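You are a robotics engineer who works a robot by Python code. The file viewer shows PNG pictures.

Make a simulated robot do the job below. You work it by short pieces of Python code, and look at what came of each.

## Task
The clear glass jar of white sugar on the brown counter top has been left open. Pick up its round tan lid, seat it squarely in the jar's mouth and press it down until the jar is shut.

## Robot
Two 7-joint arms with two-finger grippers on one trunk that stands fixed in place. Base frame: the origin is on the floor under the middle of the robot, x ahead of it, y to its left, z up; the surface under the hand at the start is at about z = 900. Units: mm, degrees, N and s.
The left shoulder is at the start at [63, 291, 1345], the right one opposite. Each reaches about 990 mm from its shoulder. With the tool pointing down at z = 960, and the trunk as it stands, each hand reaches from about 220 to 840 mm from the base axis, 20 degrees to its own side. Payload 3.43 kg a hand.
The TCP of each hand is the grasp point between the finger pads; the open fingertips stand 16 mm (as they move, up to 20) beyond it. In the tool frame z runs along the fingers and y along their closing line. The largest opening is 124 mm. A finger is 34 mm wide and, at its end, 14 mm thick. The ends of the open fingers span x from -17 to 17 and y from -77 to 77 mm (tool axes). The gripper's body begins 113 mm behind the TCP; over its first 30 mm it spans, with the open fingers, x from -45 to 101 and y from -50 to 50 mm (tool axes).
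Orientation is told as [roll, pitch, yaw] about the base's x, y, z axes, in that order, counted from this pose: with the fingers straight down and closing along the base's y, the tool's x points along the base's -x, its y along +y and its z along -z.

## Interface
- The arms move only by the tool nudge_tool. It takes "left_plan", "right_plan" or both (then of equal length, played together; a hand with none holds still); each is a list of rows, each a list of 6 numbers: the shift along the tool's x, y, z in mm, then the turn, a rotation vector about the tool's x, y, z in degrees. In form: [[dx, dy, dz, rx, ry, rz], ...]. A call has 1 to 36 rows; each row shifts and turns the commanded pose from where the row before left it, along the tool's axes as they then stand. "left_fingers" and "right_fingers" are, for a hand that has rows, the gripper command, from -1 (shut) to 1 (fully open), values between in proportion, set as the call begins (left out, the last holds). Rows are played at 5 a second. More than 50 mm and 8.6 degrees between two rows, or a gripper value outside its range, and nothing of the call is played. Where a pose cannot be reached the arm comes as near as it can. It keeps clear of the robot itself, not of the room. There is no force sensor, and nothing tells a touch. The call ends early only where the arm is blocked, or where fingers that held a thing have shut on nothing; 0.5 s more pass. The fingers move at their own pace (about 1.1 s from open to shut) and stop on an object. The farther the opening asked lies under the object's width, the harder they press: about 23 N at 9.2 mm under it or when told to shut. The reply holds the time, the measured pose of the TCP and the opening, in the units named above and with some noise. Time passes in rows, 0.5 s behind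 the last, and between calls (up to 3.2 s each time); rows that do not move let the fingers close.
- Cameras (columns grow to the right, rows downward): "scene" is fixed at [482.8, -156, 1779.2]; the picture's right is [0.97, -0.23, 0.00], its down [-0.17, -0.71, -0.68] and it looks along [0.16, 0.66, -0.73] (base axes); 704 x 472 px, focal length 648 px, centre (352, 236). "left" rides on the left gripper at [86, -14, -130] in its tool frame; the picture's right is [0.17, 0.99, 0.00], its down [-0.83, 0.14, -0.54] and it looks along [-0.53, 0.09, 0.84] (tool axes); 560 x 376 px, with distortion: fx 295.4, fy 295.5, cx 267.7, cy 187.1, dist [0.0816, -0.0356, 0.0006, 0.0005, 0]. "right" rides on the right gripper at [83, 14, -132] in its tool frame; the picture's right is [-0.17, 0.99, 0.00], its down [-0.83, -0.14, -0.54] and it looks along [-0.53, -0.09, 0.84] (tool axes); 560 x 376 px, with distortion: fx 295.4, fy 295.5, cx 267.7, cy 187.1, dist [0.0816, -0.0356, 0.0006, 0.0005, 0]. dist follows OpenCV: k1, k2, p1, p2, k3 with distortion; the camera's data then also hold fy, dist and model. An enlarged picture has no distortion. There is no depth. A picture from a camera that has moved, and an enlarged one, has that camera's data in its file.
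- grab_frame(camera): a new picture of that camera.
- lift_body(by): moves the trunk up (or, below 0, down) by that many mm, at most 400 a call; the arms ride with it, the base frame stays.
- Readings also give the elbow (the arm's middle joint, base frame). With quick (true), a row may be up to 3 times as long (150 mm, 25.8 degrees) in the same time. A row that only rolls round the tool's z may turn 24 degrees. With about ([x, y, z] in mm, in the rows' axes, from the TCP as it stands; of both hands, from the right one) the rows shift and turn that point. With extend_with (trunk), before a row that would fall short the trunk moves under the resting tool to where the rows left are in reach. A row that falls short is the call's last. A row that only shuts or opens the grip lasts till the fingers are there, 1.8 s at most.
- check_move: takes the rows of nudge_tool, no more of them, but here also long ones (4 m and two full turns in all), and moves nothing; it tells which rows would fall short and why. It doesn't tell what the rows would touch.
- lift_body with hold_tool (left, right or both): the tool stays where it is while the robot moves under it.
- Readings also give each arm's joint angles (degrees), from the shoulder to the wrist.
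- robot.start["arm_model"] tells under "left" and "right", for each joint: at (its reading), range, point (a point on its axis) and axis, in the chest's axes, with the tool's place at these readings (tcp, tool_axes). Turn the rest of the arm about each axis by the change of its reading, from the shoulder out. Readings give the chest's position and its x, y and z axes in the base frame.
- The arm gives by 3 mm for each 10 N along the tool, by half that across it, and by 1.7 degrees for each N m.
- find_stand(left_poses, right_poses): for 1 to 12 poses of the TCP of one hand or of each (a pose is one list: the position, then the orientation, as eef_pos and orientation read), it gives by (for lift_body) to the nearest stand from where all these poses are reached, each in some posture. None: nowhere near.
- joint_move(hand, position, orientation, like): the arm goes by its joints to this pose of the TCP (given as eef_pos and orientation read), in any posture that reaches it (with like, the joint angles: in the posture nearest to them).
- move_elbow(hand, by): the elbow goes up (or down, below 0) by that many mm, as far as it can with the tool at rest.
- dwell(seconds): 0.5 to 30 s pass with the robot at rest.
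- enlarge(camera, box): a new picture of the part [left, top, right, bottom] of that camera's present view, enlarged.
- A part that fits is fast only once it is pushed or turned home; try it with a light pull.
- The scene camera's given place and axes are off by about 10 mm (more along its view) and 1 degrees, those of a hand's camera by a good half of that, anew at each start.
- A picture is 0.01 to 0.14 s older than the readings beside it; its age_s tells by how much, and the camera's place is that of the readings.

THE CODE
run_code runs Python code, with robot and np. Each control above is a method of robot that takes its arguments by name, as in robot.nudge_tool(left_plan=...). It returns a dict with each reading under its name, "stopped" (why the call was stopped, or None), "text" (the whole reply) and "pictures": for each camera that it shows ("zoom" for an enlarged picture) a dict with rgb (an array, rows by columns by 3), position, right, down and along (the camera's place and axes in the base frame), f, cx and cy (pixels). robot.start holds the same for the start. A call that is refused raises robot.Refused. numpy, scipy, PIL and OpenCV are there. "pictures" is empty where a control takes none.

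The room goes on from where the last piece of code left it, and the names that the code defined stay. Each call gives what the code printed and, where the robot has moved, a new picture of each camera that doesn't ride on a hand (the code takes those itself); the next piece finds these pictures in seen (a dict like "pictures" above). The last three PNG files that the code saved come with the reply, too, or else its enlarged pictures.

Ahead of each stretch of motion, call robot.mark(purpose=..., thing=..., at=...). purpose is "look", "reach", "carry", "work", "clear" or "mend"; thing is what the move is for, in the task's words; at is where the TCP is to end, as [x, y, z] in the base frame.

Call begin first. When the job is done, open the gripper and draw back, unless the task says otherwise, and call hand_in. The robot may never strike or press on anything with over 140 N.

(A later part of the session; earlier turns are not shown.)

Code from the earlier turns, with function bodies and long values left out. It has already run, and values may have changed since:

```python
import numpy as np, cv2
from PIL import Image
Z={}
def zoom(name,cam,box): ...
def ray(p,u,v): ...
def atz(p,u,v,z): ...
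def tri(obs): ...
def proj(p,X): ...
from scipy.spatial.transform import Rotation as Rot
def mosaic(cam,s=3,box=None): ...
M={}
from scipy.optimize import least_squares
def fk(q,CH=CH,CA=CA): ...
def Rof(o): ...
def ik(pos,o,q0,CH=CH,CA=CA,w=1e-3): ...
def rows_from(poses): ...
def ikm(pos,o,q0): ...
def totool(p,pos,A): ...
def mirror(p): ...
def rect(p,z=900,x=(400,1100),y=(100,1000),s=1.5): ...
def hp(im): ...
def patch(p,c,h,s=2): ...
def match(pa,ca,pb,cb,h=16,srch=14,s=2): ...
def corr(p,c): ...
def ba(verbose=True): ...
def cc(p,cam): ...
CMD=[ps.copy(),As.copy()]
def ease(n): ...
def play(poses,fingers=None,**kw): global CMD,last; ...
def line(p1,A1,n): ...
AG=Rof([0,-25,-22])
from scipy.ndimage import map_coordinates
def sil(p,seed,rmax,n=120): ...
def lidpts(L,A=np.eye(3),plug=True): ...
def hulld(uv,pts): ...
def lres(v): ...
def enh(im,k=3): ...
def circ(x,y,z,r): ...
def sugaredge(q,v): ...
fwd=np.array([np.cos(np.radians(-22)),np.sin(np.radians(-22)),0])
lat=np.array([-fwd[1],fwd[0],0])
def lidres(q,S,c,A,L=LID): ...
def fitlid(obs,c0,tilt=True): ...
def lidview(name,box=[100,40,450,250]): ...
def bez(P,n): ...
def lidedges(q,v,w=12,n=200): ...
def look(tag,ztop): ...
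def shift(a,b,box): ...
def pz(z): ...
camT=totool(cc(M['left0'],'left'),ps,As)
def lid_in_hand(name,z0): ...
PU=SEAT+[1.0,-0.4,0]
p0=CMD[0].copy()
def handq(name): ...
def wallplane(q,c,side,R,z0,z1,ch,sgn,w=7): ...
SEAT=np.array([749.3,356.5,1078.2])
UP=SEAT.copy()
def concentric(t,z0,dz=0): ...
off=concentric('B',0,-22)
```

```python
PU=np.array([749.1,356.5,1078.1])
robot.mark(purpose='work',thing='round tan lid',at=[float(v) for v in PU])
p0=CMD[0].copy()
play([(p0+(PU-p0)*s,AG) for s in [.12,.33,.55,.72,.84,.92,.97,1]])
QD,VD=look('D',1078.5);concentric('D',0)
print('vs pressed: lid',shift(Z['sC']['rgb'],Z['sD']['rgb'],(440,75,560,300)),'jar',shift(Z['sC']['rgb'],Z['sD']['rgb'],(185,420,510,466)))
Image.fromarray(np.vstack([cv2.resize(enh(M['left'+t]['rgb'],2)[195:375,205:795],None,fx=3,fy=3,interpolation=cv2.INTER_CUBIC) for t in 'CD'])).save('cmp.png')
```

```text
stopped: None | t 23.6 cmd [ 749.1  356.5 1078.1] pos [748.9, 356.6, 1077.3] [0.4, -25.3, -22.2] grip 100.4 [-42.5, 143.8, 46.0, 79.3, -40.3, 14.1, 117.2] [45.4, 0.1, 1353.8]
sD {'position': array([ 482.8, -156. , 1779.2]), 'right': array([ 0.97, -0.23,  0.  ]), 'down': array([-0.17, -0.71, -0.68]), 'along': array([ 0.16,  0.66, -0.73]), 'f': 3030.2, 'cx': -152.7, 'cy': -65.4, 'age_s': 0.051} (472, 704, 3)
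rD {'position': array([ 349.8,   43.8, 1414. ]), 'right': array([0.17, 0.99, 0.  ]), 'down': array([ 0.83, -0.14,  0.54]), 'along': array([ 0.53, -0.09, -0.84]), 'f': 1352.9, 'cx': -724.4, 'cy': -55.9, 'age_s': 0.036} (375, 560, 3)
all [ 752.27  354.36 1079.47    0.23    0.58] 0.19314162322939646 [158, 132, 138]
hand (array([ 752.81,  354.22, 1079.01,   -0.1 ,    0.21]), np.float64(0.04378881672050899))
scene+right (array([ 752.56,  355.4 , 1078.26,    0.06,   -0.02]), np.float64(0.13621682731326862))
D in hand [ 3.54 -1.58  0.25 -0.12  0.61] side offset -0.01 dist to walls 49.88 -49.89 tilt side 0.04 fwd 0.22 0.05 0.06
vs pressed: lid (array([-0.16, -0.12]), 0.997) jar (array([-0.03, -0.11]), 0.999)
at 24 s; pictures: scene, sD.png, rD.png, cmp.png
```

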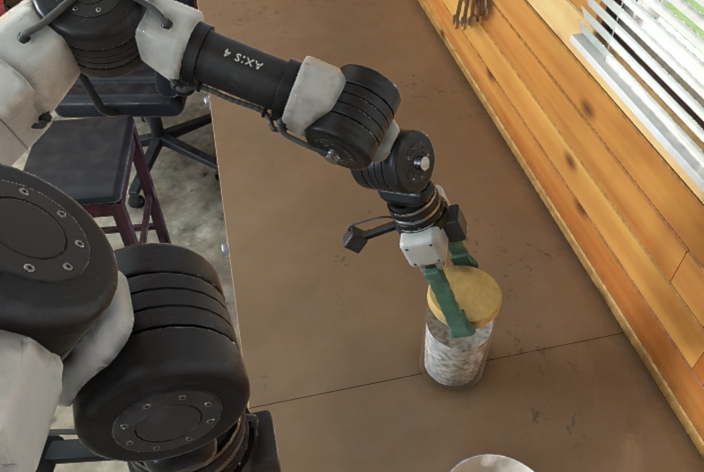

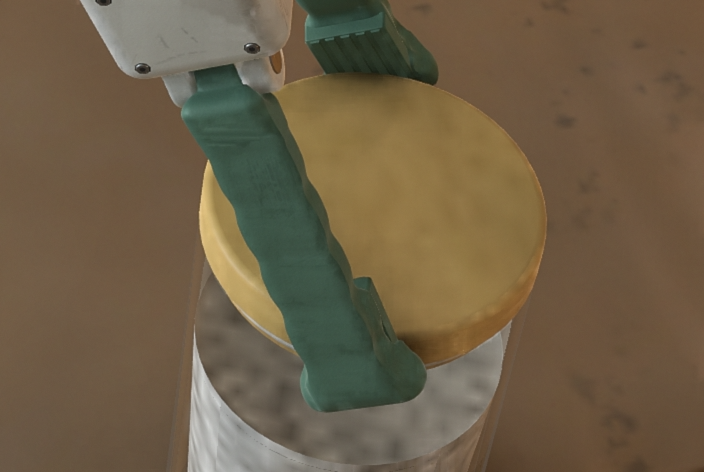

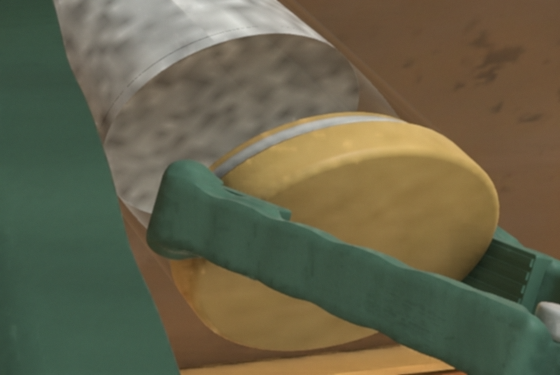

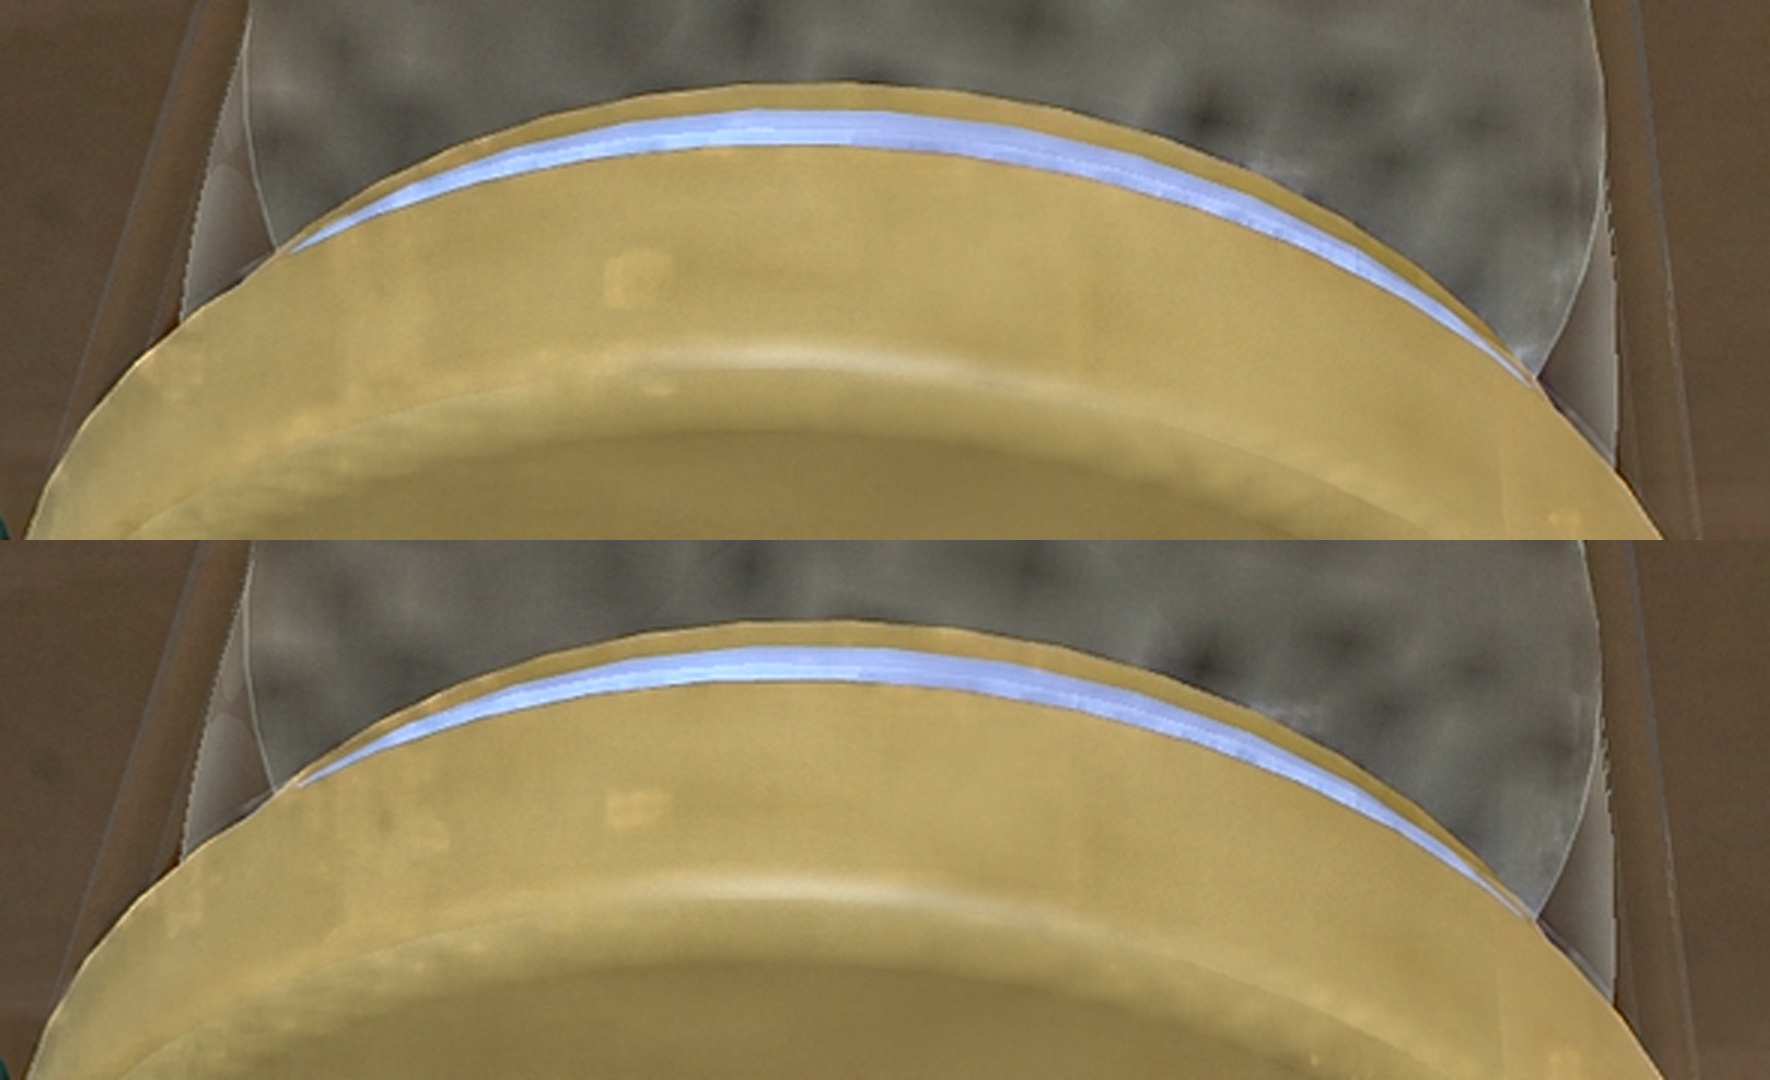

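```python
OUT=CMD[0]-AG[:,2]*100+[-35,25,0]
path=bez([CMD[0],CMD[0]-AG[:,2]*65,OUT],6)
t=robot.check_move(left_plan=rows_from([tuple(CMD)]+[(p,AG) for p in path]))['text'];print(t)
robot.mark(purpose='clear',thing='round tan lid',at=[float(v) for v in OUT])
play([tuple(CMD)],1)
if last['left_grip_width']>118 and t.startswith('every'):
    play([(p,AG) for p in path])
zoom('sE','scene',[385,250,535,351]);zoom('rE','right',[410,170,560,284])
print('vs pressed: lid',shift(Z['sC']['rgb'],Z['sE']['rgb'],(440,95,560,300)),'jar',shift(Z['sC']['rgb'],Z['sE']['rgb'],(185,420,510,466)))
zoom('lE','left',[130,20,330,154]);
Image.fromarray(cv2.resize(enh(Z['lE']['rgb'],1.8),None,fx=2.5,fy=2.5,interpolation=cv2.INTER_CUBIC)).save('lE.png')
q=cc(Z['lE'],'left');v=np.array([752.5,354.8,1079,0,0.])
for w in [14,6,4]:
    v,e=fitlid([(q,lidedges(q,v,w,400))],v[:3])
ax=Rot.from_rotvec(np.radians([v[3],v[4],0])).apply([0,0,1])
n1,e1=wallplane(q,v[:3],-1,50,-30,-150,2,-1);n2,e2=wallplane(q,v[:3],1,50,-30,-150,2,-1)
c=v[:3]-14*ax-q['position'];nb=(n1+n2)/np.linalg.norm(n1+n2);print(v,e,'offset',c@nb,c@n1,c@n2,'tilt',np.degrees(ax@nb),e1,e2)
```

```text
every row is in reach
stopped: None | t 24.5 cmd [ 749.1  356.5 1078.1] pos [749.6, 356.6, 1077.6] [0.2, -24.8, -22.1] grip 123.9 [-42.5, 144.3, 45.9, 78.7, -40.7, 14.7, 117.2] [45.5, 0.3, 1353.8]
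stopped: None | t 26.1 cmd [ 674.92  397.33 1168.73] pos [674.3, 396.9, 1168.0] [0.2, -24.9, -22.1] grip 123.9 [-26.2, 133.2, 44.1, 94.1, -49.8, 15.7, 116.7] [45.5, 0.1, 1353.8]
sE {'position': array([ 482.8, -156. , 1779.2]), 'right': array([ 0.97, -0.23,  0.  ]), 'down': array([-0.17, -0.71, -0.68]), 'along': array([ 0.16,  0.66, -0.73]), 'f': 3030.2, 'cx': -152.7, 'cy': -65.4, 'age_s': 0.05} (472, 704, 3)
rE {'position': array([ 350. ,   43.8, 1413.7]), 'right': array([0.16, 0.99, 0.  ]), 'down': array([ 0.83, -0.14,  0.54]), 'along': array([ 0.53, -0.09, -0.84]), 'f': 995.8, 'cx': -385.4, 'cy': 56.5, 'age_s': 0.036} (375, 560, 3)
vs pressed: lid (array([-0.43,  0.03]), 0.99) jar (array([-0.06, -0.04]), 0.999)
lE {'position': array([ 546. ,  433.9, 1249.9]), 'right': array([ 0.23,  0.97, -0.07]), 'down': array([ 0.54, -0.07,  0.84]), 'along': array([ 0.81, -0.23, -0.54]), 'f': 837.3, 'cx': 384.2, 'cy': 465.6, 'age_s': 0.027} (375, 560, 3)
[ 753.    355.61 1078.23    0.15    1.  ] 0.07579702542014562 offset -0.020056338240411736 49.92955312353705 -49.968544078784625 tilt 0.1643975959436009 0.061354796783589904 0.07703468450446849
at 26 s; pictures: scene, sE.png, rE.png, lE.png
```

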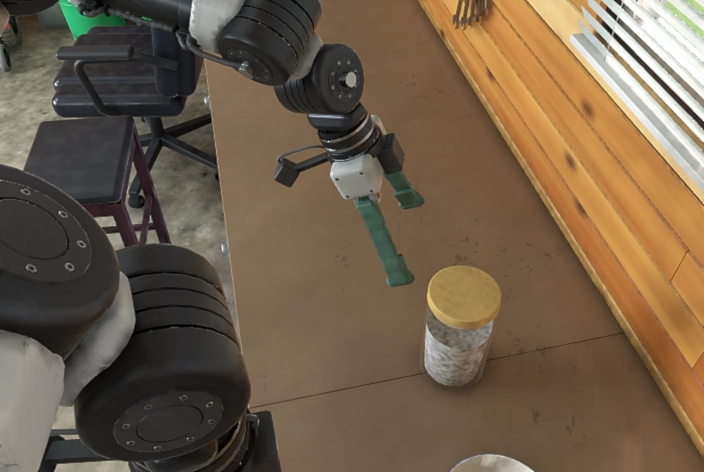

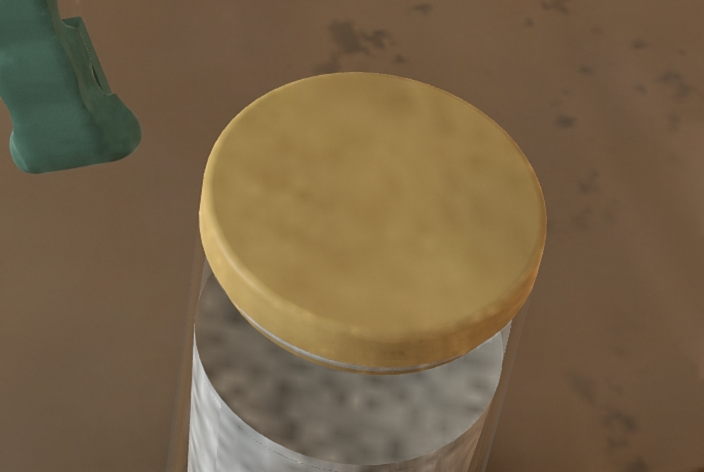

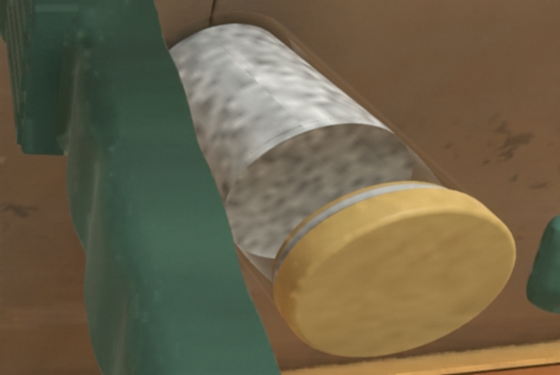

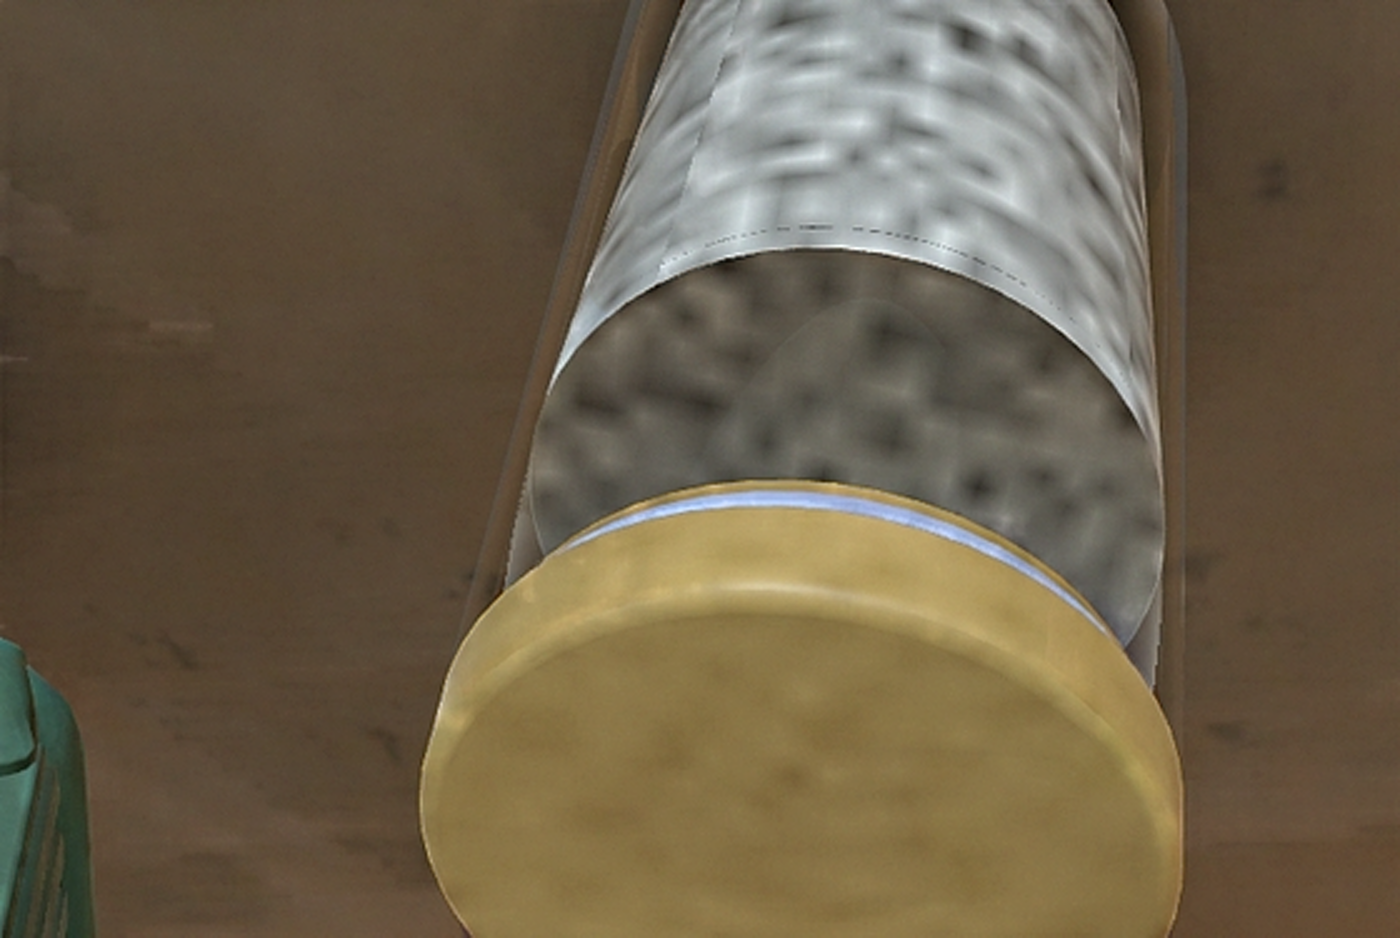

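Request:
hand_in()

```text
Handed in.
```

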